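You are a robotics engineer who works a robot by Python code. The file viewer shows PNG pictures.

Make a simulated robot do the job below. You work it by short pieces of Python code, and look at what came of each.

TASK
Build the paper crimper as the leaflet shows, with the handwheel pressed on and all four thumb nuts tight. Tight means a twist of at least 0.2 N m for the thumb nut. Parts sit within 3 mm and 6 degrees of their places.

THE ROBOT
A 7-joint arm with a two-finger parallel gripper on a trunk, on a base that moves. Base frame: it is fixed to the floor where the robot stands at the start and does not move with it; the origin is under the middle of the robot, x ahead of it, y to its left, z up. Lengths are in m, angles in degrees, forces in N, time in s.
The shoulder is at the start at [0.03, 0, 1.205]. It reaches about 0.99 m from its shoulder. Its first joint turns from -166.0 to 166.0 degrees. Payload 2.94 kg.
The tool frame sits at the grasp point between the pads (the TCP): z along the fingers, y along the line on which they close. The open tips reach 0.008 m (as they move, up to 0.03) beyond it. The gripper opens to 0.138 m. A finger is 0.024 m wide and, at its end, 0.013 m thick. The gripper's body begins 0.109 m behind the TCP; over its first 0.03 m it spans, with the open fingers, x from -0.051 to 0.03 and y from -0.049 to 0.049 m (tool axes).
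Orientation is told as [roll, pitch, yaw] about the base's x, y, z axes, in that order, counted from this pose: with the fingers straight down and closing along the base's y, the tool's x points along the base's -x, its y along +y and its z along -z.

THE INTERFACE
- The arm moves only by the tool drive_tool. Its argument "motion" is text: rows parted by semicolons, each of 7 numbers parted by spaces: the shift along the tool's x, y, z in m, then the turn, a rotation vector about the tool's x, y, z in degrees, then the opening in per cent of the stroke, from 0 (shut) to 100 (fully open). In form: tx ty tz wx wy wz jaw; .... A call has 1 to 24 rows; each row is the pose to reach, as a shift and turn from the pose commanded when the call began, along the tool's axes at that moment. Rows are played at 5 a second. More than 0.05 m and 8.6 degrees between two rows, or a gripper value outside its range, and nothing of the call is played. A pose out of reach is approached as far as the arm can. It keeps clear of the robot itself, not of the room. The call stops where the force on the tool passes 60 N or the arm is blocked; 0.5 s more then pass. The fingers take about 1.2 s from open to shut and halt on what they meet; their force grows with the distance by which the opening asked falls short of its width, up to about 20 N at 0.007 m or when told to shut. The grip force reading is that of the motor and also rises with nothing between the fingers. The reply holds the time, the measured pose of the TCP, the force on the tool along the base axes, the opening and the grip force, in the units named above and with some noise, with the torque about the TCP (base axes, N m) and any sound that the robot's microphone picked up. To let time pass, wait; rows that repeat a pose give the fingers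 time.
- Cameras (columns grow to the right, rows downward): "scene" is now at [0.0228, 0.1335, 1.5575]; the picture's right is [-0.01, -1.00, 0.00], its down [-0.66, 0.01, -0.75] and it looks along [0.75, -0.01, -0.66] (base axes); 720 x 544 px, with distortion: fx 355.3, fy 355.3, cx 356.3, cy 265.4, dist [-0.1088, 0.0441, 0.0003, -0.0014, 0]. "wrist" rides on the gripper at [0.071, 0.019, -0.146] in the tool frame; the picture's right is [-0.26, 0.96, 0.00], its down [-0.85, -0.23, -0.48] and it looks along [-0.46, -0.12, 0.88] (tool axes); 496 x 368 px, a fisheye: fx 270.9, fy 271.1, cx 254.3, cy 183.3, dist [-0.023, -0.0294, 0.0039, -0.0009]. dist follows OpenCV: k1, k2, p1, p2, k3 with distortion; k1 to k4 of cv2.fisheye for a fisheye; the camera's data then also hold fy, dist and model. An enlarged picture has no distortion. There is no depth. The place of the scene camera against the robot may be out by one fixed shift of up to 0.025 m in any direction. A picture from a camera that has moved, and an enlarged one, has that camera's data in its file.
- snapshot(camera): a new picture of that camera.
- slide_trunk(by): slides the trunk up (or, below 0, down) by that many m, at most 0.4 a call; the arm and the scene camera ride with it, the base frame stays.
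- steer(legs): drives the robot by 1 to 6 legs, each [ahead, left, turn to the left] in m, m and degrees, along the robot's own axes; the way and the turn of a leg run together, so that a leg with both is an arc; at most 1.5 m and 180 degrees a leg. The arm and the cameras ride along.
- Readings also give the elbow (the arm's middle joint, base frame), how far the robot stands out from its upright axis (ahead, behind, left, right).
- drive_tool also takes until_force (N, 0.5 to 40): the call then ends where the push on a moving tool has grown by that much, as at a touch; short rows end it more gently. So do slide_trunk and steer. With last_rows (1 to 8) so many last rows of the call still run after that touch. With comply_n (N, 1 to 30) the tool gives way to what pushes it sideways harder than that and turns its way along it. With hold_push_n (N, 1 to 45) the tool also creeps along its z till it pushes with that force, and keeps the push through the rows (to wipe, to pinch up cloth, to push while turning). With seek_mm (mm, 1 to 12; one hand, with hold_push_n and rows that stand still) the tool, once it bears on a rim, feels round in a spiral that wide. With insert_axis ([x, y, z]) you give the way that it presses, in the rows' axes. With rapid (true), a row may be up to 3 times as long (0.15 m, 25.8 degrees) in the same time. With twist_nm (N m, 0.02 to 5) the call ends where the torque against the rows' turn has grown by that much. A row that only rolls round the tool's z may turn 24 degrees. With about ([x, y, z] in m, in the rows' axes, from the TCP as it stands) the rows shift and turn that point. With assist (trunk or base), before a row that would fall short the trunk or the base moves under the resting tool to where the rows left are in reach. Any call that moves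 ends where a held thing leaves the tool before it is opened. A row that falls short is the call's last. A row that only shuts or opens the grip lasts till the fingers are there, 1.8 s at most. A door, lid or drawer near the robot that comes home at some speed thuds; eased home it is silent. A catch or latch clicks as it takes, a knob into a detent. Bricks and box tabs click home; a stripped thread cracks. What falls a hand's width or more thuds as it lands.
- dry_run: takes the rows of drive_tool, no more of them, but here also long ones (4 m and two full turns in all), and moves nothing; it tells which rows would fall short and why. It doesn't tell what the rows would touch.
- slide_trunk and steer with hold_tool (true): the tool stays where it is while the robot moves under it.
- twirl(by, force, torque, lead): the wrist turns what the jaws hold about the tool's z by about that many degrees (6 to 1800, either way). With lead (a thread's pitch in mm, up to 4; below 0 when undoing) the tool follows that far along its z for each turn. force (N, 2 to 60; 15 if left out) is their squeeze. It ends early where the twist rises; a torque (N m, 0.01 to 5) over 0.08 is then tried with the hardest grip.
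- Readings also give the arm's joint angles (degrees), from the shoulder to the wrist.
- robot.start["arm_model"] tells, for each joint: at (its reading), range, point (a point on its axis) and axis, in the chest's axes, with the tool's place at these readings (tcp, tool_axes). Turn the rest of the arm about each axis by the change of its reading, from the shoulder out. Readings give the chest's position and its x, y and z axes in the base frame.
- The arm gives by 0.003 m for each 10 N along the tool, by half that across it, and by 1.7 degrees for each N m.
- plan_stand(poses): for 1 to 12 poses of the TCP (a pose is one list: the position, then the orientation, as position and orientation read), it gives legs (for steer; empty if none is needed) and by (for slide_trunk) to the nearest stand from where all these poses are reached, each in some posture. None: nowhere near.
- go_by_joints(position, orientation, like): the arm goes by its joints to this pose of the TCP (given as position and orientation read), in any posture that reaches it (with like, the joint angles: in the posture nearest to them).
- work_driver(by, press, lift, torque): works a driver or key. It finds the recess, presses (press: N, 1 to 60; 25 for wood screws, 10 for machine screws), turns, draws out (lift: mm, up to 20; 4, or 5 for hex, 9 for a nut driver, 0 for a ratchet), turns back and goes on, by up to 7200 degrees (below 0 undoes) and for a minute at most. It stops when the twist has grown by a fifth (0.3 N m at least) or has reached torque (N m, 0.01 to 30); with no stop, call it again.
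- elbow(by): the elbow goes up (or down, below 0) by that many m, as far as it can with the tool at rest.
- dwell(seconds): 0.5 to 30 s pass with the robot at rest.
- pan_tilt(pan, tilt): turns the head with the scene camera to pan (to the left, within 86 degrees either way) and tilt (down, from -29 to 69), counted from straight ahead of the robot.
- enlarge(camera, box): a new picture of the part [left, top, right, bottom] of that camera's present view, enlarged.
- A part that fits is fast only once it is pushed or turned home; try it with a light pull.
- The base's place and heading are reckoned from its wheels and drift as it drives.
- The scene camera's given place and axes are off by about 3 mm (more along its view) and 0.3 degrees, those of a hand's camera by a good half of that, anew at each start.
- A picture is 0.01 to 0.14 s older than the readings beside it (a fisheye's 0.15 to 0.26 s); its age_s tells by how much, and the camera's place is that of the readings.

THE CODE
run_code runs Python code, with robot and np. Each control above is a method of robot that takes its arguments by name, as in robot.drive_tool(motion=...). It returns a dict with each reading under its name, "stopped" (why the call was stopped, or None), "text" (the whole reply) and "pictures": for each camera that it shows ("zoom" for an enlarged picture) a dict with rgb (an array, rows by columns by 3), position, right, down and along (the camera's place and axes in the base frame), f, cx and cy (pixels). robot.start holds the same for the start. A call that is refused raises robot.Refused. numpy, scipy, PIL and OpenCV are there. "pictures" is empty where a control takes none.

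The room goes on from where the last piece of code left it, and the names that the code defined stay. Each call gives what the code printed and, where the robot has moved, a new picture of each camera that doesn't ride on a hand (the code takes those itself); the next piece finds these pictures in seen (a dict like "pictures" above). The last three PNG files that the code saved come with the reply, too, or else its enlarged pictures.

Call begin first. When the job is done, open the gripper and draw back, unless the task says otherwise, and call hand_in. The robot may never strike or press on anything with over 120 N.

Request:
begin()

```text
The code runs in /workdir/runs/start0.
t: 0.0
position: [0.3184, 0.2913, 1.1849]
orientation: [0.0, 0.1, 0.0]
wrist_force: [0.6, 0.6, 0.2]
wrist_torque: [0.0, -0.02, -0.02]
gripper_width: 0.1381
finger_force: 0.0
joint angles: [-43.2, 6.4, 2.2, 106.0, -0.3, 67.6, 45.5]
elbow: [0.0842, 0.0513, 1.5584]
trunk travel left (down, up): [-0.425, 0.029]
robot x, y, heading: [-0.0021, -0.0, -0.1]
stands out: [0.37, 0.283, 0.385, 0.283]
chest position: [0.0001, -0.0008, 1.2043]
chest axes: [[1.0, 0.0, 0.0], [0.0, 1.0, 0.0], [0.0, 0.0, 1.0]]
head pan, tilt: [-0.8, 41.4]
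at 0 s; pictures: scene
```

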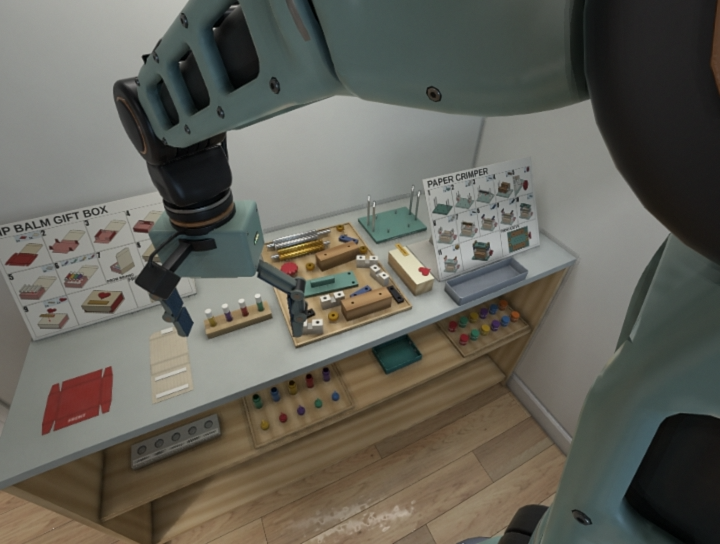

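```python
from PIL import Image
import json
def save(p,name):
    Image.fromarray(p['rgb'] if isinstance(p,dict) else p).save(name)
print({k:v for k,v in robot.start.items() if k not in('pictures',)})
r=robot.enlarge(camera='scene',box=[415,150,555,290]); save(r['pictures']['zoom'],'a.png')
print({k:v for k,v in r['pictures']['zoom'].items() if k!='rgb'}, r['pictures']['zoom']['rgb'].shape)
r=robot.enlarge(camera='scene',box=[255,180,445,350]); save(r['pictures']['zoom'],'b.png')
r=robot.snapshot(camera='wrist'); save(r['pictures']['wrist'],'c.png')
print({k:v for k,v in r['pictures']['wrist'].items() if k!='rgb'})
```

```text
{'stopped': None, 'text': 't: 0.0\nposition: [0.3184, 0.2913, 1.1849]\norientation: [0.0, 0.1, 0.0]\nwrist_force: [0.6, 0.6, 0.2]\nwrist_torque: [0.0, -0.02, -0.02]\ngripper_width: 0.1381\nfinger_force: 0.0\njoint angles: [-43.2, 6.4, 2.2, 106.0, -0.3, 67.6, 45.5]\nelbow: [0.0842, 0.0513, 1.5584]\ntrunk travel left (down, up): [-0.425, 0.029]\nrobot x, y, heading: [-0.0021, -0.0, -0.1]\nstands out: [0.37, 0.283, 0.385, 0.283]\nchest position: [0.0001, -0.0008, 1.2043]\nchest axes: [[1.0, 0.0, 0.0], [0.0, 1.0, 0.0], [0.0, 0.0, 1.0]]\nhead pan, tilt: [-0.8, 41.4]', 't': 0.0, 'position': [0.3184, 0.2913, 1.1849], 'orientation': [0.0, 0.1, 0.0], 'wrist_force': [0.6, 0.6, 0.2], 'wrist_torque': [0.0, -0.02, -0.02], 'gripper_width': 0.1381, 'finger_force': 0.0, 'joint angles': [-43.2, 6.4, 2.2, 106.0, -0.3, 67.6, 45.5], 'elbow': [0.0842, 0.0513, 1.5584], 'trunk travel left (down, up)': [-0.425, 0.029], 'robot x, y, heading': [-0.0021, -0.0, -0.1], 'stands out': [0.37, 0.283, 0.385, 0.283], 'chest position': [0.0001, -0.0008, 1.2043], 'chest axes': [[1.0, 0.0, 0.0], [0.0, 1.0, 0.0], [0.0, 0.0, 1.0]], 'head pan, tilt': [-0.8, 41.4], 'arm_model': {'at': [-43.21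, 6.39, 2.24, 105.97, -0.27, 67.65, 45.54], 'range': [[-164.0, 164.0], [-84.0, 118.0], [-147.0, 147.0], [2.0, 147.0], [-164.0, 164.0], [-115.0, 115.0], [-172.0, 172.0]], 'point': [[0.03, 0.0, -0.14], [0.03, 0.0, 0.0], [0.0388, 0.0082, 0.1073], [0.083, 0.0517, 0.354], [0.1648, 0.1347, 0.343], [0.319, 0.2918, 0.2525], [0.319, 0.2918, 0.1825]], 'axis': [[0.0, 0.0, -1.0], [-0.6846, 0.7289, 0.0], [0.0811, 0.0762, 0.9938], [-0.7124, 0.7018, 0.0043], [0.6479, 0.66, -0.3803], [-0.7137, 0.7005, -0.0001], [0.0001, 0.0, -1.0]], 'slides': [False, False, False, False, False, False, False], 'tcp': [0.3191, 0.2918, -0.0195], 'tool_axes': [[-1.0, 0.0001, -0.0001], [0.0001, 1.0, 0.0], [0.0001, 0.0, -1.0]]}}
{'position': array([0.0228, 0.1335, 1.5575]), 'right': array([-0.0145, -0.9999,  0.    ]), 'down': array([-0.661 ,  0.0096, -0.7503]), 'along': array([ 0.7503, -0.0109, -0.661 ]), 'f': 1330.0, 'cx': -139.3, 'cy': 451.2, 'age_s': 0.031} (546, 720, 3)
{'position': array([0.2465, 0.3104, 1.331 ]), 'right': array([0.2624, 0.9649, 0.0013]), 'down': array([ 0.8486, -0.2314,  0.4758]), 'along': array([ 0.4594, -0.1237, -0.8796]), 'f': 270.9, 'cx': 254.3, 'cy': 183.3, 'fy': 271.1, 'dist': array([-0.023 , -0.0294,  0.0039, -0.0009]), 'model': 'fisheye', 'age_s': 0.207}
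at 0 s; pictures: a.png, b.png, c.png
```

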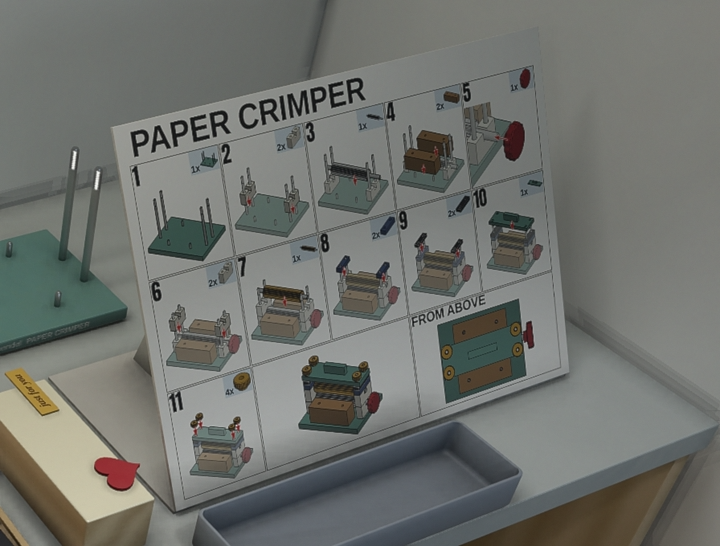

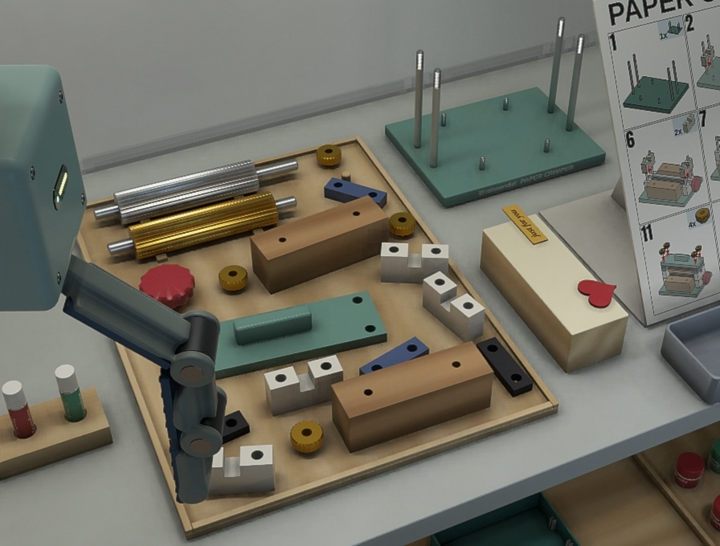

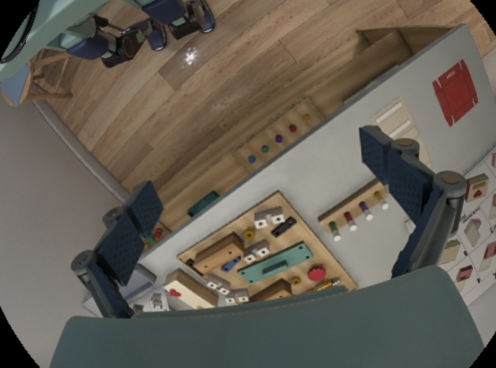

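```python
r=robot.enlarge(camera='scene',box=[424,172,484,232]); save(r['pictures']['zoom'],'a.png')
r=robot.enlarge(camera='scene',box=[478,162,538,222]); save(r['pictures']['zoom'],'b.png')
r=robot.enlarge(camera='scene',box=[434,215,544,285]); save(r['pictures']['zoom'],'c.png')
```

```text
at 0 s; pictures: a.png, b.png, c.png
```

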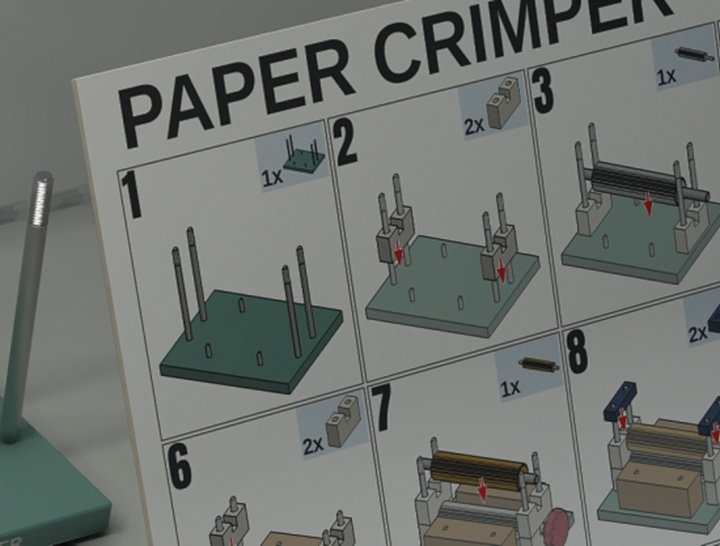

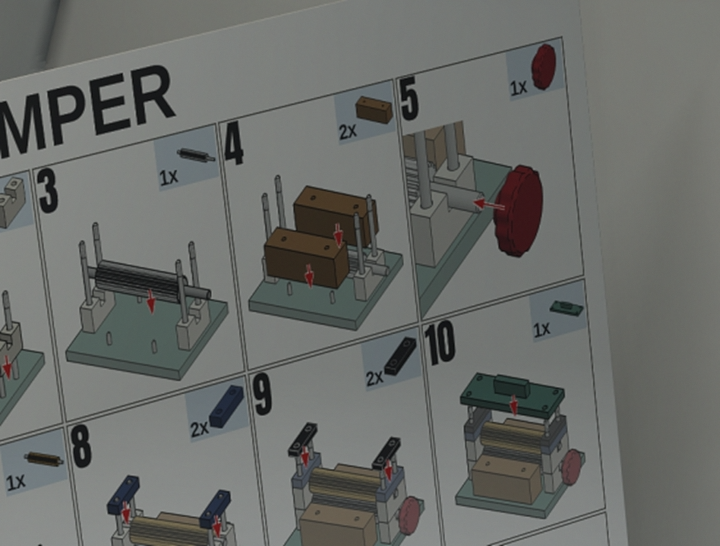

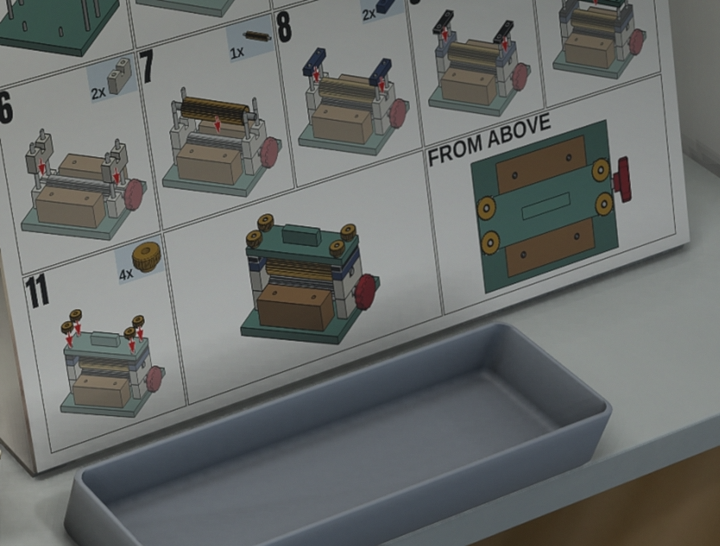

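```python
import cv2
from scipy.spatial.transform import Rotation as Rot
np.set_printoptions(precision=4,suppress=True,linewidth=160)
def camR(p): return np.array([p['right'],p['down'],p['along']]).T
def Kof(p): return np.array([[p['f'],0,p['cx']],[0,p.get('fy',p['f']),p['cy']],[0,0,1.]])
def ray(p,uv):
    uv=np.array(uv,float).reshape(-1,1,2)
    K=Kof(p)
    if p.get('model')=='fisheye':
        n=cv2.fisheye.undistortPoints(uv,K,np.array(p['dist'],float)).reshape(-1,2)
    elif p.get('dist') is not None:
        n=cv2.undistortPointsIter(uv,K,np.array(p['dist'],float),None,None,(3,100,1e-9)).reshape(-1,2)
    else:
        n=(uv.reshape(-1,2)-[p['cx'],p['cy']])/p['f']
    d=np.c_[n,np.ones(len(n))]@camR(p).T
    d/=np.linalg.norm(d,axis=1)[:,None]
    return d[0] if len(d)==1 else d
def proj(p,X):
    X=np.array(X,float).reshape(-1,3)
    c=(X-np.array(p['position']))@camR(p)
    K=Kof(p)
    if p.get('model')=='fisheye':
        uv,_=cv2.fisheye.projectPoints(c.reshape(-1,1,3),np.zeros(3),np.zeros(3),K,np.array(p['dist'],float))
    else:
        d=np.array(p['dist'],float) if p.get('dist') is not None else np.zeros(5)
        uv,_=cv2.projectPoints(c.reshape(-1,1,3),np.zeros(3),np.zeros(3),K,d)
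    uv=uv.reshape(-1,2)
    return uv[0] if len(uv)==1 else uv
def onz(p,uv,z):
    d=np.atleast_2d(ray(p,uv)); o=np.array(p['position'])
    X=o+d*((z-o[2])/d[:,2])[:,None]
    return X[0] if len(X)==1 else X
def tri(*obs):
    A=np.zeros((3,3));b=np.zeros(3);L=[]
    for p,uv in obs:
        d=ray(p,uv);o=np.array(p['position']);M=np.eye(3)-np.outer(d,d);A+=M;b+=M@o;L.append((M,o))
    X=np.linalg.solve(A,b)
    return X,np.array([np.linalg.norm(M@(X-o)) for M,o in L])
S0=robot.snapshot(camera='scene')['pictures']['scene']
W0=robot.snapshot(camera='wrist')['pictures']['wrist']
print({k:v for k,v in S0.items() if k!='rgb'})
print(tri((S0,(289,268)),(W0,(317,273))))
print(tri((S0,(296,349)),(W0,(279,191))))
print(tri((S0,(411,307)),(W0,(177,256))))
for nm,uv in dict(edgeL=(0,487),edgeR=(578,258),trayNL=(296,349),trayNR=(411,307),trayFR=(350,224),baseNL=(378,243),baseNR=(426,229),baseFL=(358,222),leafL=(437,282),leafR=(540,246),backR=(540,233)).items():
    print(nm,onz(S0,uv,0.85),onz(S0,uv,0.8))
```

```text
{'position': array([0.0228, 0.1335, 1.5575]), 'right': array([-0.0145, -0.9999,  0.    ]), 'down': array([-0.661 ,  0.0096, -0.7503]), 'along': array([ 0.7503, -0.0109, -0.661 ]), 'f': 355.3, 'cx': 356.3, 'cy': 265.4, 'fy': 355.3, 'dist': array([-0.1088,  0.0441,  0.0003, -0.0014,  0.    ]), 'model': 'radial', 'age_s': 0.031}
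(array([0.8632, 0.335 , 0.8031]), array([0.0044, 0.0044]))
(array([0.5672, 0.2831, 0.7877]), array([0.0021, 0.0021]))
(array([ 0.6886, -0.0301,  0.8073]), array([0.0041, 0.0041]))
edgeL [0.2233 0.7803 0.85  ] [0.2374 0.826  0.8   ]
edgeR [ 0.8518 -0.5927  0.85  ] [ 0.9104 -0.644   0.8   ]
trayNL [0.5253 0.2704 0.85  ] [0.5609 0.2801 0.8   ]
trayNR [ 0.6558 -0.0218  0.85  ] [ 0.7005 -0.0328  0.8   ]
trayFR [1.044  0.1406 0.85  ] [1.1162 0.1411 0.8   ]
baseNL [0.9349 0.0497 0.85  ] [0.9994 0.0438 0.8   ]
baseNR [ 1.0114 -0.1202  0.85  ] [ 1.0813 -0.1381  0.8   ]
baseFL [1.0559 0.1125 0.85  ] [1.1289 0.111  0.8   ]
leafL [ 0.7503 -0.1095  0.85  ] [ 0.8017 -0.1266  0.8   ]
leafR [ 0.9145 -0.4889  0.85  ] [ 0.9775 -0.5329  0.8   ]
backR [ 0.9871 -0.5196  0.85  ] [ 1.0553 -0.5657  0.8   ]
at 0 s; pictures: none, as the robot has not moved
```

```python
r=robot.pan_tilt(pan=-30,tilt=65); print(r['text']); 
P1=robot.snapshot(camera='scene')['pictures']['scene']; save(P1,'a.png')
r=robot.pan_tilt(pan=-50,tilt=35)
P2=robot.snapshot(camera='scene')['pictures']['scene']; save(P2,'b.png')
r=robot.pan_tilt(pan=-5,tilt=38)
hd=24.5
U=np.array([np.sin(np.radians(hd)),-np.cos(np.radians(hd)),0]);V=np.array([np.cos(np.radians(hd)),np.sin(np.radians(hd)),0])
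def uv2(u,v,z): return u*U+v*V+np.array([0,0,z])
poses=[list(uv2(u,v,z))+[0,0,hd] for u,v,z in [(0.4,1.0,0.82),(0.55,1.0,0.82),(0.55,1.0,0.97),(0.03,0.66,0.81),(0.1,1.02,0.81),(0.3,0.66,0.81)]]
print(robot.plan_stand(poses=poses))
```

```text
t: 1.3
position: [0.3185, 0.2913, 1.1849]
orientation: [0.0, 0.1, 0.0]
wrist_force: [0.9, 0.7, -0.1]
wrist_torque: [0.01, 0.01, 0.03]
gripper_width: 0.1381
finger_force: 0.0
joint angles: [-43.2, 6.4, 2.2, 106.0, -0.3, 67.6, 45.5]
elbow: [0.0842, 0.0513, 1.5584]
trunk travel left (down, up): [-0.425, 0.029]
robot x, y, heading: [-0.0021, -0.0, -0.1]
stands out: [0.37, 0.283, 0.385, 0.283]
chest position: [0.0001, -0.0008, 1.2043]
chest axes: [[1.0, 0.0, 0.0], [0.0, 1.0, 0.0], [0.0, 0.0, 1.0]]
head pan, tilt: [-29.9, 65.0]
{'stopped': None, 'text': 'legs: None\nby: None', 'legs': None, 'by': None, 'pictures': {}}
at 4 s; pictures: scene, a.png, b.png
```

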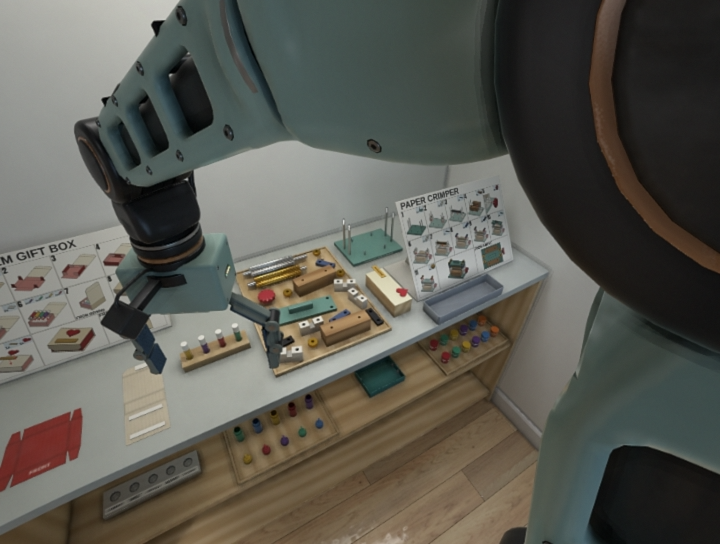

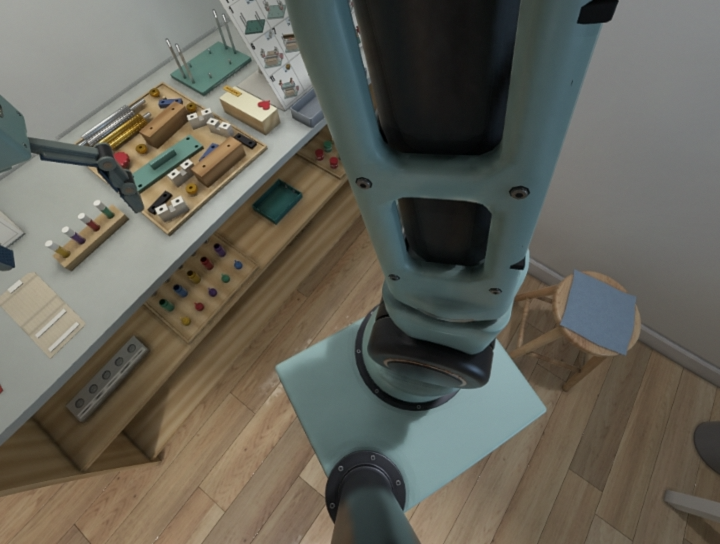

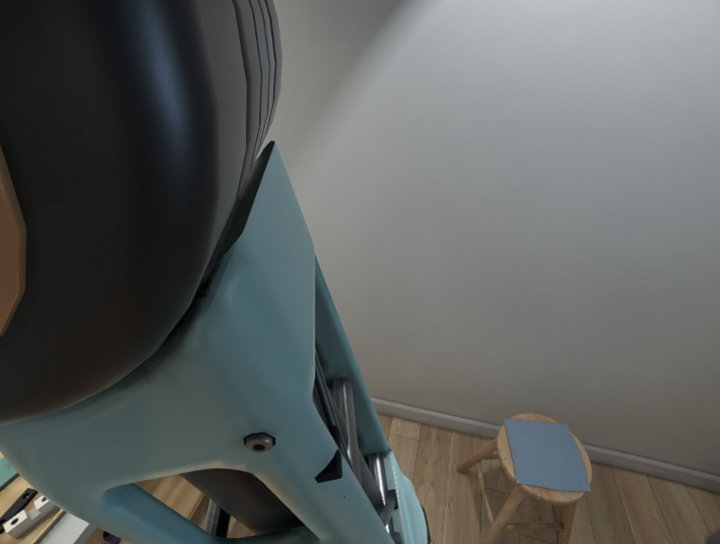

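```python
for u,v,z in [(0.4,1.0,0.82),(0.55,1.0,0.82),(0.55,1.0,0.97),(0.55,1.03,0.97),(0.55,1.06,0.97),(0.47,0.95,0.81),(0.03,0.66,0.81),(0.1,1.02,0.81),(0.3,1.04,0.81),(0.3,0.66,0.81)]:
    r=robot.plan_stand(poses=[list(uv2(u,v,z))+[0,0,hd]])
    print((u,v,z),r['legs'],r['by'])
S1=seen['scene']
r=robot.enlarge(camera='scene',box=[320,190,420,280]); save(r['pictures']['zoom'],'a.png'); Z1=r['pictures']['zoom']
r=robot.enlarge(camera='scene',box=[235,240,395,380]); save(r['pictures']['zoom'],'b.png'); Z2=r['pictures']['zoom']
```

```text
(0.4, 1.0, 0.82) None None
(0.55, 1.0, 0.82) None None
(0.55, 1.0, 0.97) None None
(0.55, 1.03, 0.97) None None
(0.55, 1.06, 0.97) None None
(0.47, 0.95, 0.81) [[0.45, -0.375, 0.0]] -0.1
(0.03, 0.66, 0.81) [[0.075, 0.075, 0.0]] 0.0
(0.1, 1.02, 0.81) None None
(0.3, 1.04, 0.81) None None
(0.3, 0.66, 0.81) [[0.15, 0.0, 0.0]] 0.0
at 4 s; pictures: scene, a.png, b.png
```

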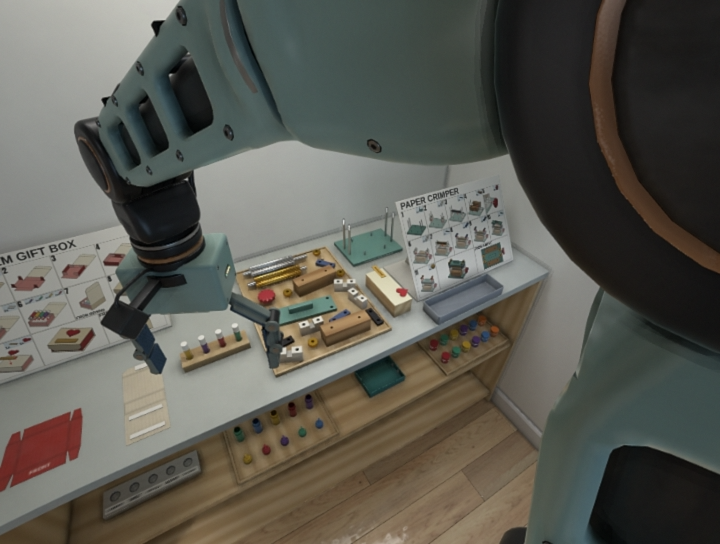

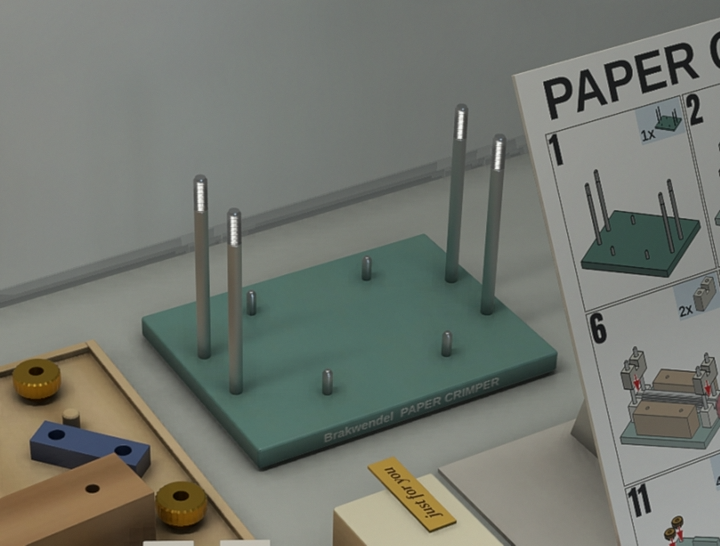

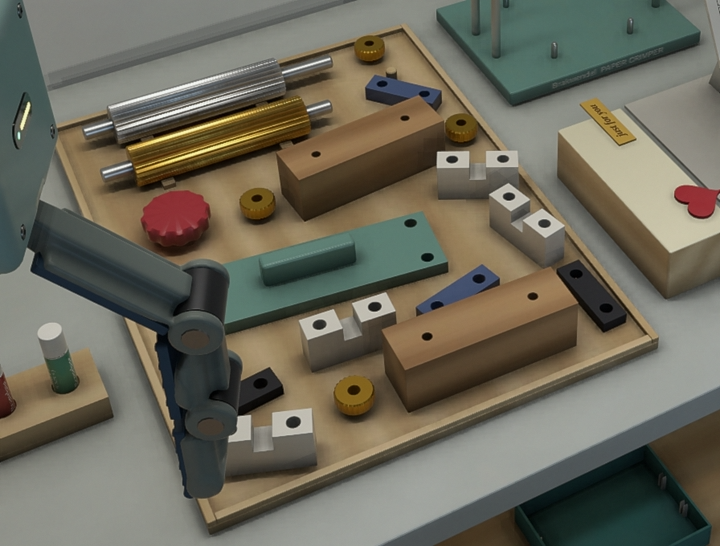

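```python
print('stool',onz(P1,(597,312),0.45),onz(P2,(545,460),0.45))
print('cab foot',onz(P1,(162,460),0.0), onz(S1,(492,403),0.0))
for X in [onz(P1,(162,460),0.0), onz(S1,(492,403),0.0)]: print(X@U,X@V)
r=robot.steer(legs=[[0,0,24.5],[0.12,-0.30,0]]); print(r['text'])
r=robot.pan_tilt(pan=0,tilt=55)
```

```text
stool [-0.1242 -0.7511  0.45  ] [-0.1351 -0.735   0.45  ]
cab foot [0.2465 0.8247 0.    ] [ 0.8765 -0.6152  0.    ]
-0.6482039873229506 0.5662424489550801
0.9233073608256 0.5424853794634076
t: 8.6
position: [0.3986, 0.1745, 1.1855]
orientation: [0.1, 0.0, 25.4]
wrist_force: [0.4, -0.5, 0.4]
wrist_torque: [0.0, 0.01, 0.02]
gripper_width: 0.1381
finger_force: 0.0
joint angles: [-43.2, 6.4, 2.2, 106.0, -0.2, 67.6, 45.5]
elbow: [0.29, -0.1449, 1.5579]
trunk travel left (down, up): [-0.425, 0.029]
robot x, y, heading: [0.2331, -0.2261, 25.4]
stands out: [0.37, 0.283, 0.384, 0.283]
chest position: [0.2365, -0.2265, 1.2045]
chest axes: [[0.9027, 0.4302, 0.0], [-0.4302, 0.9027, 0.0005], [0.0002, -0.0005, 1.0]]
head pan, tilt: [-5.0, 37.9]
at 10 s; pictures: scene
```

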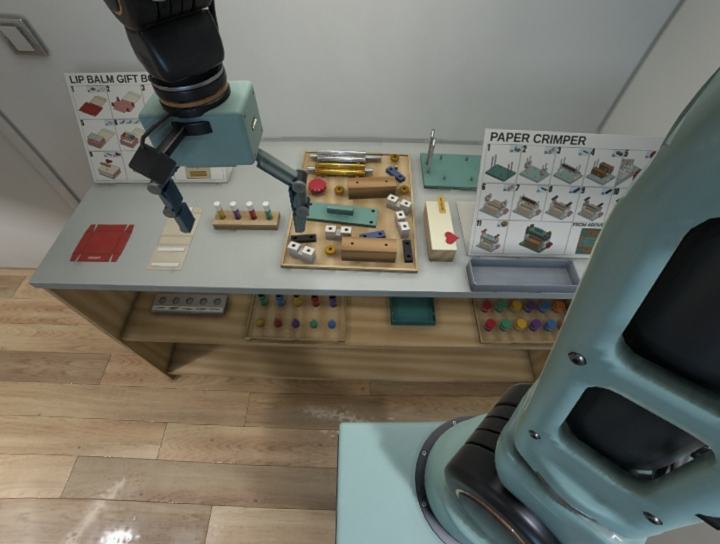

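```python
S2=seen['scene']
for nm,a,b in [('trayNL',(296,349),(281,267)),('trayNR',(411,307),(418,272)),('trayFR',(350,224),(409,154)),('baseNL',(378,243),(423,188)),('wheel',(289,268),(318,185))]:
    X,e=tri((S0,a),(S2,b)); print(nm,X,e,X@U,X@V)
for uv in [(30,284),(300,290),(570,296)]:
    X=onz(S2,uv,0.79); print(X@U,X@V)
print(np.array([0.2331,-0.2261,0])@U,np.array([0.2331,-0.2261,0])@V)
r=robot.enlarge(camera='scene',box=[478,145,578,222]); save(r['pictures']['zoom'],'a.png')
r=robot.enlarge(camera='scene',box=[550,145,650,222]); save(r['pictures']['zoom'],'b.png')
r=robot.enlarge(camera='scene',box=[470,185,610,265]); save(r['pictures']['zoom'],'c.png')
```

```text
trayNL [0.5493 0.2774 0.8193] [0.0019 0.0019] -0.024615365303750154 0.6148369549771039
trayNR [ 0.6854 -0.0296  0.8156] [0.0009 0.0009] 0.3112109856988464 0.6114159170057559
trayFR [1.0799 0.1419 0.8301] [0.0042 0.0042] 0.3186959677962123 1.0414823870601508
baseNL [0.9373 0.0495 0.8482] [0. 0.] 0.343617286563616 0.8733962003020984
wheel [0.8277 0.3262 0.8404] [0.0001 0.0001] 0.046398812111983094 0.8884316089408573
-0.6934693196703514 0.5723159831442852
0.023191243019081022 0.5697887129304994
0.6962963866268435 0.560877870433668
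0.30240723820835574 0.11834983007674658
at 10 s; pictures: a.png, b.png, c.png
```

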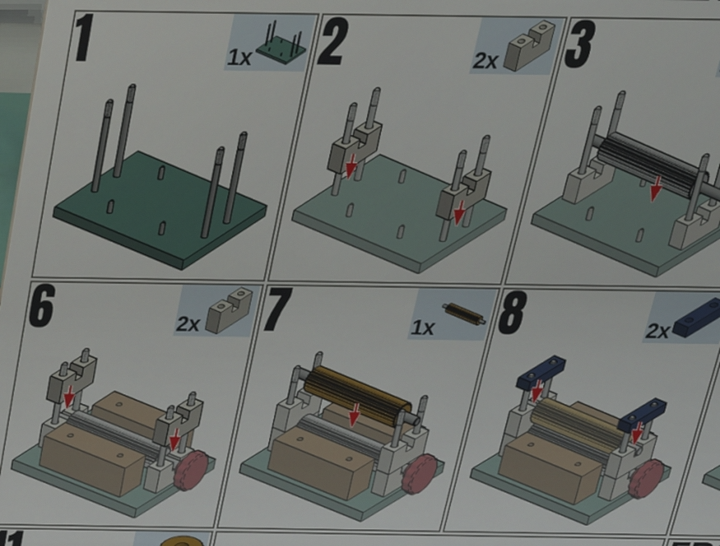

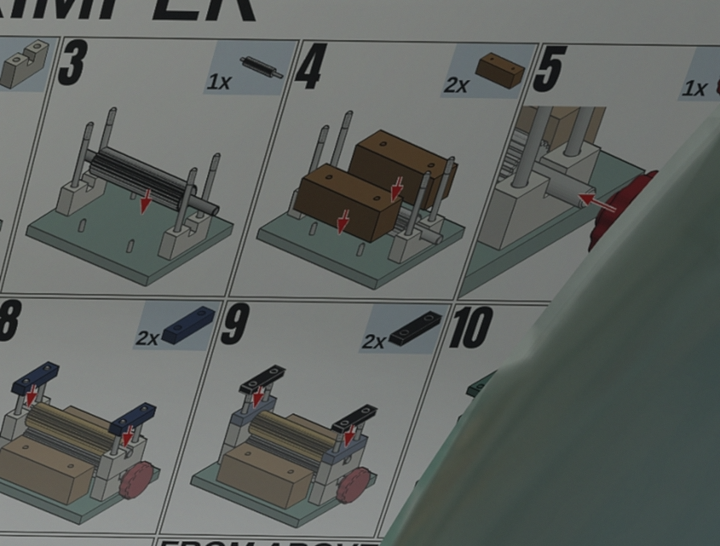

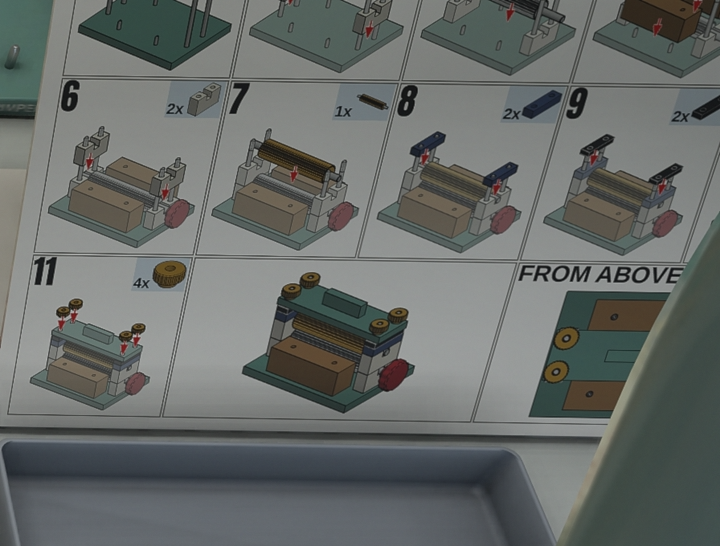

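```python
R0=np.diag([-1.,1,-1])
def ori2R(o): return Rot.from_euler('xyz',o,degrees=True).as_matrix()@R0
def R2ori(R): return Rot.from_matrix(R@R0).as_euler('xyz',degrees=True)
class St: pass
st=St(); st.jaw=100.
def upd(r,resync=False):
    st.r=r; st.p=np.array(r['position']); st.R=ori2R(r['orientation'])
    if resync: st.cp=st.p.copy(); st.cR=st.R.copy()
    return r
def brief(r):
    print('t',r['t'],'p',np.array(r['position']),'o',r['orientation'],'F',r['wrist_force'],'T',r['wrist_torque'],'w',r['gripper_width'],'gf',r['finger_force'],'stop',r['stopped'])
def rows_to(p,R,jaw,step=0.04,astep=7.5,p0=None,R0_=None):
    p0=st.cp if p0 is None else p0; Rs=st.cR if R0_ is None else R0_
    dp=p-p0; rv=Rot.from_matrix(Rs.T@R).as_rotvec()
    n=max(1,int(np.ceil(max(np.linalg.norm(dp)/step,np.degrees(np.linalg.norm(rv))/astep)-1e-6)))
    return [(p0+dp*(i+1)/n,Rs@Rot.from_rotvec(rv*(i+1)/n).as_matrix(),jaw) for i in range(n)]
def fmt(rows):
    out=[]
    for p,R,j in rows:
        t=st.cR.T@(p-st.cp); w=np.degrees(Rot.from_matrix(st.cR.T@R).as_rotvec())
        out.append(' '.join('%.5f'%x for x in t)+' '+' '.join('%.3f'%x for x in w)+' %.2f'%j)
    return '; '.join(out)
def play(rows,quiet=False,**kw):
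    for i in range(0,len(rows),24):
        ch=rows[i:i+24]
        r=robot.drive_tool(motion=fmt(ch),**kw)
        st.jaw=ch[-1][2]
        short='short' in r['text']
        if r['stopped'] or short or any(k in kw for k in('comply_n','hold_push_n','seek_mm')):
            upd(r,True)
            if r['stopped'] or short:
                if not quiet: print('!!',r['stopped'], [l for l in r['text'].split('\n') if 'short' in l])
                break
        else:
            upd(r); st.cp=ch[-1][0].copy(); st.cR=ch[-1][1].copy()
    return r
def move(p=None,R=None,jaw=None,step=0.04,astep=7.5,hold=0,quiet=False,**kw):
    p=st.cp.copy() if p is None else np.array(p,float); R=st.cR.copy() if R is None else R; jaw=st.jaw if jaw is None else jaw
    rows=rows_to(p,R,jaw,step,astep); rows+= [rows[-1]]*hold
    r=play(rows,quiet=quiet,**kw)
    if not quiet: brief(r)
    return r
def dry(p,R):
    return robot.dry_run(motion=fmt([(np.array(p,float),R,st.jaw)]))['text']
def snap(name=None):
    p=robot.snapshot(camera='wrist')['pictures']['wrist']
    if name: save(p,name)
    return p
def zoom(box,name=None,cam='wrist'):
    p=robot.enlarge(camera=cam,box=[int(round(b)) for b in box])['pictures']['zoom']
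    if name: save(p,name)
    return p
r=upd(robot.dwell(seconds=0.5),True); print(r['text']); print(r.keys())
r=move(R=ori2R([0,25,25.4])); print(r['text'])
W1=snap('a.png')
```

```text
t: 10.3
position: [0.3971, 0.1754, 1.1854]
orientation: [0.0, 0.0, 25.4]
wrist_force: [0.3, -0.4, -0.1]
mean force: [-0.46, -0.3, 0.1]
wrist_torque: [0.03, 0.01, -0.01]
gripper_width: 0.1381
finger_force: 0.1
joint angles: [-43.2, 6.4, 2.2, 106.0, -0.3, 67.6, 45.5]
elbow: [0.2889, -0.1424, 1.5571]
trunk travel left (down, up): [-0.425, 0.029]
robot x, y, heading: [0.233, -0.2259, 25.4]
stands out: [0.37, 0.283, 0.385, 0.283]
chest position: [0.2351, -0.2256, 1.2047]
chest axes: [[0.9027, 0.4302, 0.0], [-0.4302, 0.9027, 0.0], [0.0, 0.0, 1.0]]
head pan, tilt: [0.0, 55.1]
dict_keys(['stopped', 'text', 't', 'position', 'orientation', 'wrist_force', 'mean force', 'wrist_torque', 'gripper_width', 'finger_force', 'joint angles', 'elbow', 'trunk travel left (down, up)', 'robot x, y, heading', 'stands out', 'chest position', 'chest axes', 'head pan, tilt', 'pictures'])
t 11.6 p [0.3983 0.1747 1.186 ] o [0.1, 25.0, 25.8] F [-0.8, -0.1, 0.1] T [0.03, 0.02, 0.02] w 0.1381 gf 0.2 stop None
t: 11.6
position: [0.3983, 0.1747, 1.186]
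orientation: [0.1, 25.0, 25.8]
wrist_force: [-0.8, -0.1, 0.1]
wrist_torque: [0.03, 0.02, 0.02]
gripper_width: 0.1381
finger_force: 0.2
joint angles: [-35.0, 20.8, 1.1, 90.7, 14.0, 89.1, 33.1]
elbow: [0.3401, -0.0754, 1.5305]
joints allow a turn about the tool's z of: [150.0, -270.0]
trunk travel left (down, up): [-0.425, 0.029]
robot x, y, heading: [0.233, -0.2259, 25.4]
stands out: [0.493, 0.283, 0.384, 0.283]
chest position: [0.235, -0.2257, 1.2047]
chest axes: [[0.9027, 0.4302, 0.0001], [-0.4302, 0.9027, 0.0001], [-0.0001, -0.0001, 1.0]]
head pan, tilt: [0.0, 55.1]
at 12 s; pictures: scene, a.png
```

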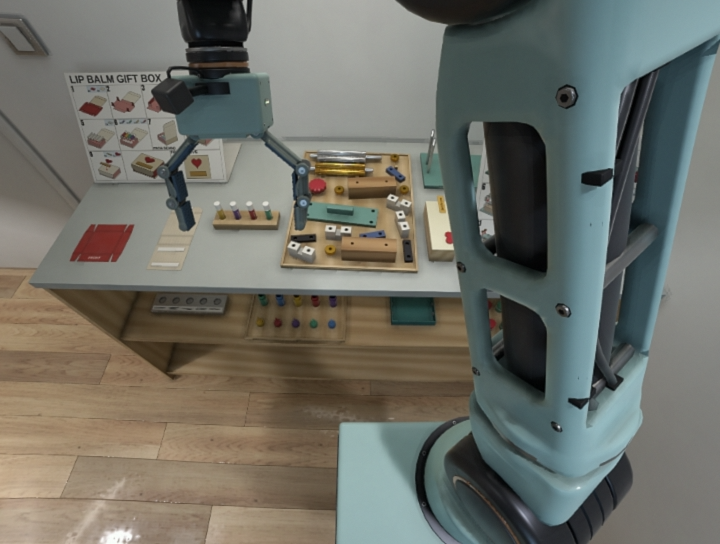

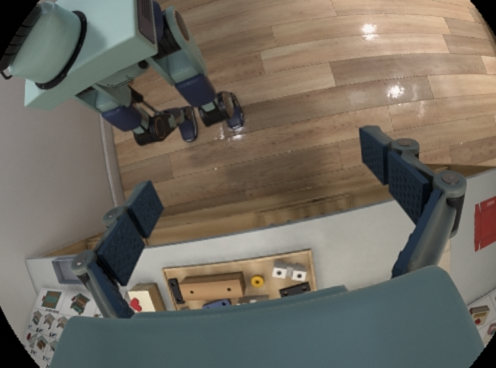

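```python
def B(X): X=np.array(X); return np.array([X@U,X@V,X[...,2]]).T
for uv in [(190,141),(238,130)]: print('toe',B(onz(W1,uv,0.03)))
print('chest corner',tri((S2,(340,423)),(W1,(160,52))), B(tri((S2,(340,423)),(W1,(160,52)))[0]))
S3=seen['scene']
for nm,a,b in [('trayNL',(281,267),(311,249)),('trayNR',(418,272),(163,268)),('nut',(330,249),(258,281))]:
    X,e=tri((S3,a),(W1,b)); print(nm,B(X),e)
for uv in [(160,245),(300,218),(400,192)]: print('edge',B(onz(W1,uv,0.80)))
for u,v,z in [(0.4,1.0,0.82),(0.55,1.0,0.82),(0.55,1.0,0.97),(0.47,0.95,0.81),(0.47,0.97,0.81),(0.1,1.02,0.81)]:
    r=robot.plan_stand(poses=[list(uv2(u,v,z))+[0,0,hd]])
    print((u,v,z),r['legs'],r['by'])
zoom([60,0,260,150],'a.png');
```

```text
toe [0.427  0.2117 0.03  ]
toe [0.1716 0.2196 0.03  ]
chest corner (array([ 0.2592, -0.0322,  0.992 ]), array([0.0073, 0.0073])) [0.1368 0.2225 0.992 ]
trayNL [-0.0272  0.6125  0.822 ] [0.0038 0.0038]
trayNR [0.3082 0.6056 0.8151] [0.0048 0.0048]
nut [0.0915 0.6557 0.8381] [0.0046 0.0046]
edge [0.3021 0.5497 0.8   ]
edge [-0.0207  0.5465  0.8   ]
edge [-0.2485  0.5421  0.8   ]
(0.4, 1.0, 0.82) None None
(0.55, 1.0, 0.82) None None
(0.55, 1.0, 0.97) None None
(0.47, 0.95, 0.81) [[0.15, 0.0, 0.0]] -0.1
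(0.47, 0.97, 0.81) None None
(0.1, 1.02, 0.81) None None
at 12 s; pictures: scene, a.png
```

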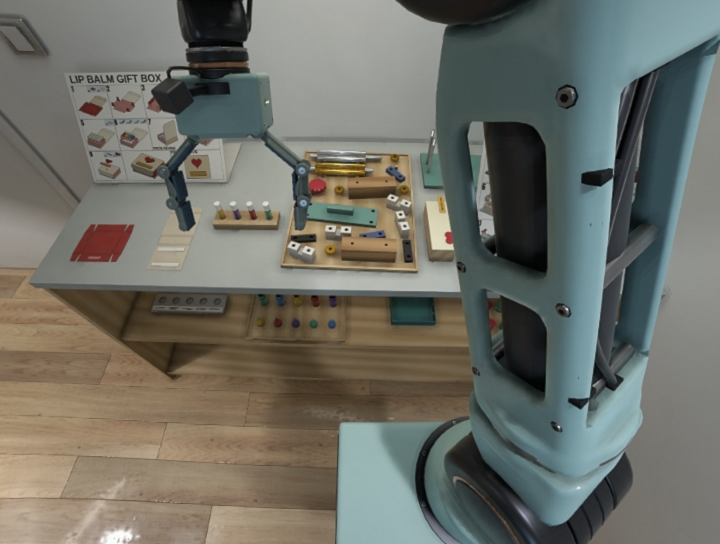

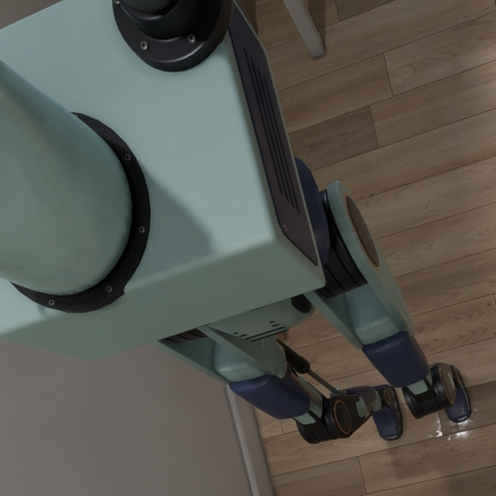

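```python
r=move(R=ori2R([0,0,25.4]))
r=upd(robot.steer(legs=[[0.11,-0.04,0]]),True); print(r['text'])
xy=r['robot x, y, heading']; print(B([xy[0],xy[1],0]))
hd=25.0
U=np.array([np.sin(np.radians(hd)),-np.cos(np.radians(hd)),0]);V=np.array([np.cos(np.radians(hd)),np.sin(np.radians(hd)),0])
print(B([xy[0],xy[1],0]), B(st.p))
print(dry(uv2(0.2,0.72,1.1),ori2R([0,0,hd])))
for u,v,z in [(0.4,0.97,0.82),(0.4,0.98,0.82),(0.4,0.99,0.82),(0.4,1.0,0.82),(0.4,1.02,0.82),(0.4,1.04,0.82)]:
    r=robot.plan_stand(poses=[list(uv2(u,v,z))+[0,0,hd]])
    print((u,v,z),r['legs'],r['by'])
```

```text
t 12.8 p [0.3987 0.1758 1.1866] o [0.0, 0.2, 25.5] F [0.7, -0.1, -0.5] T [-0.01, 0.03, 0.01] w 0.1381 gf 0.0 stop None
t: 14.4
position: [0.5146, 0.1875, 1.1856]
orientation: [0.1, 0.1, 25.7]
wrist_force: [-0.3, -0.2, -0.5]
wrist_torque: [0.02, 0.0, 0.01]
gripper_width: 0.1381
finger_force: 0.1
joint angles: [-43.1, 6.4, 2.4, 105.9, -0.2, 67.6, 45.5]
elbow: [0.4072, -0.1307, 1.5606]
trunk travel left (down, up): [-0.425, 0.029]
robot x, y, heading: [0.3516, -0.213, 25.6]
stands out: [0.37, 0.283, 0.385, 0.283]
chest position: [0.3527, -0.2145, 1.2044]
chest axes: [[0.9022, 0.4313, 0.0001], [-0.4313, 0.9022, -0.0001], [-0.0001, 0.0, 1.0]]
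head pan, tilt: [0.0, 55.1]
[0.3396 0.2316 0.    ]
[0.3416 0.2286 0.    ] [0.0475 0.5456 1.1856]
every row is in reach
(0.4, 0.97, 0.82) None None
(0.4, 0.98, 0.82) None None
(0.4, 0.99, 0.82) None None
(0.4, 1.0, 0.82) None None
(0.4, 1.02, 0.82) None None
(0.4, 1.04, 0.82) None None
at 14 s; pictures: scene
```

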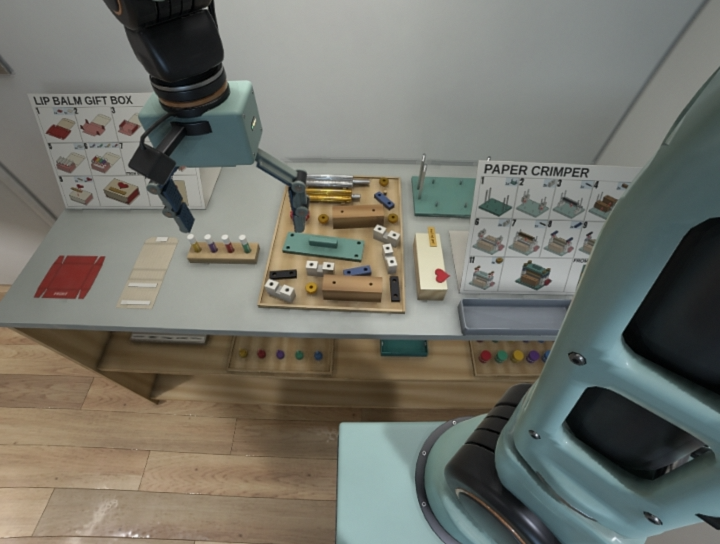

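```python
S4=seen['scene']
Rd=ori2R([0,0,hd])
print('leaf top L',[B(x) for x in [tri((S2,(485,129)),(S4,(478,161)))[0], tri((S0,(421,180)),(S4,(478,161)))[0]]])
r=move(uv2(0.10,0.74,1.05),Rd,hold=2)
WA=snap('a.png'); ZA=zoom([140,60,370,290],'b.png')
r=move(uv2(0.28,0.84,1.07),Rd,hold=2)
WB=snap('c.png'); 
```

```text
leaf top L [array([0.4427, 0.796 , 1.0917]), array([0.4478, 0.8111, 1.0813])]
t 16.4 p [0.7109 0.2225 1.0491] o [0.0, -0.1, 25.2] F [-0.5, 0.0, 0.7] T [0.01, -0.03, 0.02] w 0.1381 gf 0.1 stop None
t 18.1 p [0.8778 0.1    1.0695] o [0.0, 0.0, 24.9] F [-0.2, -0.2, 0.7] T [-0.02, -0.03, -0.03] w 0.1381 gf 0.2 stop None
at 18 s; pictures: scene, a.png, b.png, c.png
```

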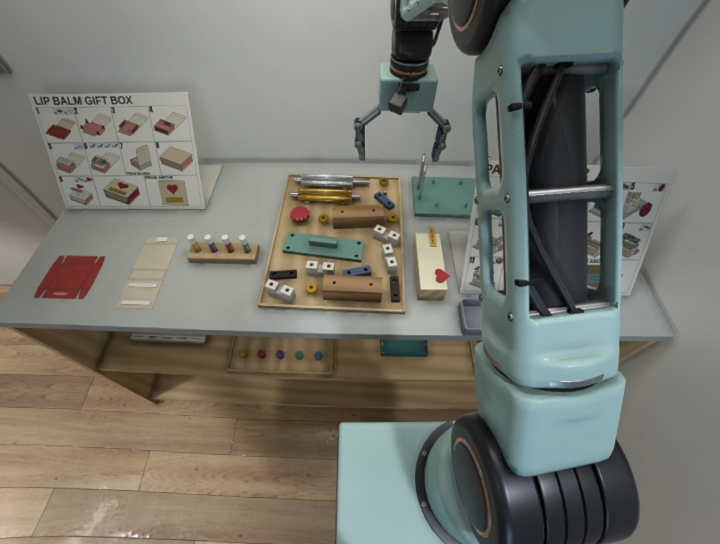

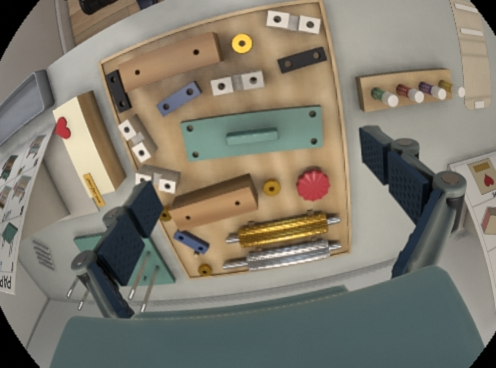

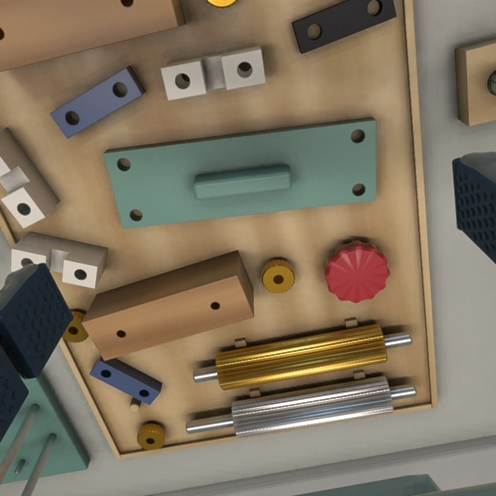

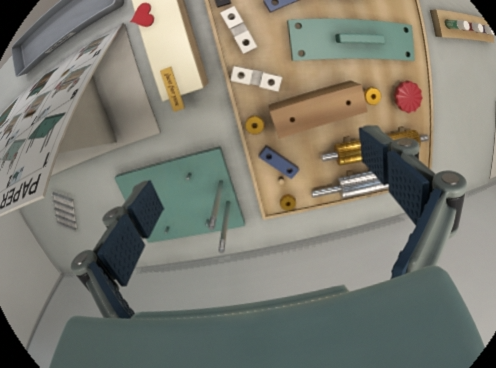

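```python
from PIL import ImageDraw
def ortho(p,u0,u1,v0,v1,z,name=None,px=900,grid=0.01,lab=0.05):
    s=px/max(u1-u0,v1-v0); w=int((u1-u0)*s);h=int((v1-v0)*s)
    uu,vv=np.meshgrid(u0+(np.arange(w)+.5)/s,v1-(np.arange(h)+.5)/s)
    X=uu[...,None]*U+vv[...,None]*V+np.array([0,0,z])
    c=(X.reshape(-1,3)-p['position'])@camR(p)
    if p.get('dist') is None:
        m=c[:,:2]/c[:,2:]*p['f']+[p['cx'],p['cy']]
    elif p.get('model')=='fisheye':
        rr=np.hypot(c[:,0],c[:,1])+1e-12; th=np.arctan2(rr,c[:,2]); k=p['dist']
        td=th*(1+k[0]*th**2+k[1]*th**4+k[2]*th**6+k[3]*th**8)
        m=c[:,:2]/rr[:,None]*td[:,None]*[p['f'],p['fy']]+[p['cx'],p['cy']]
    else: m=proj(p,X.reshape(-1,3))
    m=m.reshape(h,w,2).astype(np.float32)
    im=cv2.remap(p['rgb'],m[...,0],m[...,1],cv2.INTER_CUBIC)
    if name:
        I=Image.fromarray(im); d=ImageDraw.Draw(I,'RGBA')
        if grid:
            for u in np.arange(np.ceil(u0/grid),np.floor(u1/grid)+1)*grid:
                big=abs(u/lab-round(u/lab))<1e-6
                d.line([((u-u0)*s,0),((u-u0)*s,h)],fill=(0,255,255,110 if big else 35))
                if big: d.text(((u-u0)*s+2,2),'%.3f'%u,fill=(255,0,0,255))
            for v in np.arange(np.ceil(v0/grid),np.floor(v1/grid)+1)*grid:
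                big=abs(v/lab-round(v/lab))<1e-6
                d.line([(0,(v1-v)*s),(w,(v1-v)*s)],fill=(0,255,255,110 if big else 35))
                if big: d.text((2,(v1-v)*s+2),'%.3f'%v,fill=(255,0,0,255))
        I.save(name)
    return im
def zoomat(X,half,name=None):
    # enlarged wrist picture around world point X
    r=robot.dwell(seconds=0.5) if False else None
    p=camnow(); c=proj(p,X)
    x0=np.clip(c[0]-half,0,496-2*half); y0=np.clip(c[1]-half*0.75,0,368-1.5*half)
    return zoom([x0,y0,x0+2*half,y0+1.5*half],name)
# wrist camera in tool frame
camT=st.R.T@(WB['position']-st.p); camRT=st.R.T@camR(WB); print(camT,camRT)
def camnow():
    p=dict(WB); Rm=st.R@camRT; p['position']=st.p+st.R@camT; p['right'],p['down'],p['along']=Rm.T; return p
ZB=zoom([100,130,280,270],'a.png')
r=move(uv2(0.30,0.86,1.14),Rd)
r=move(uv2(0.43,0.88,1.14),ori2R([0,8,hd]),hold=2)
WC=snap(); ZC=zoomat(uv2(0.45,0.97,0.86),90,'b.png')
ortho(WA,-0.05,0.4,0.58,1.06,0.825,'c.png');
```

```text
[ 0.073   0.0201 -0.1447] [[-0.262  -0.848  -0.4605]
 [ 0.965  -0.2306 -0.1247]
 [-0.0004 -0.4771  0.8788]]
t 18.8 p [0.9039 0.09   1.1402] o [0.0, -0.2, 24.9] F [-0.8, -0.2, -0.2] T [0.06, 0.02, -0.02] w 0.1381 gf 0.0 stop None
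t 20.2 p [ 0.9782 -0.0198  1.1412] o [0.3, 7.9, 25.1] F [0.2, 0.4, 0.9] T [-0.05, -0.02, -0.02] w 0.1381 gf 0.1 stop None
at 20 s; pictures: scene, a.png, b.png, c.png
```

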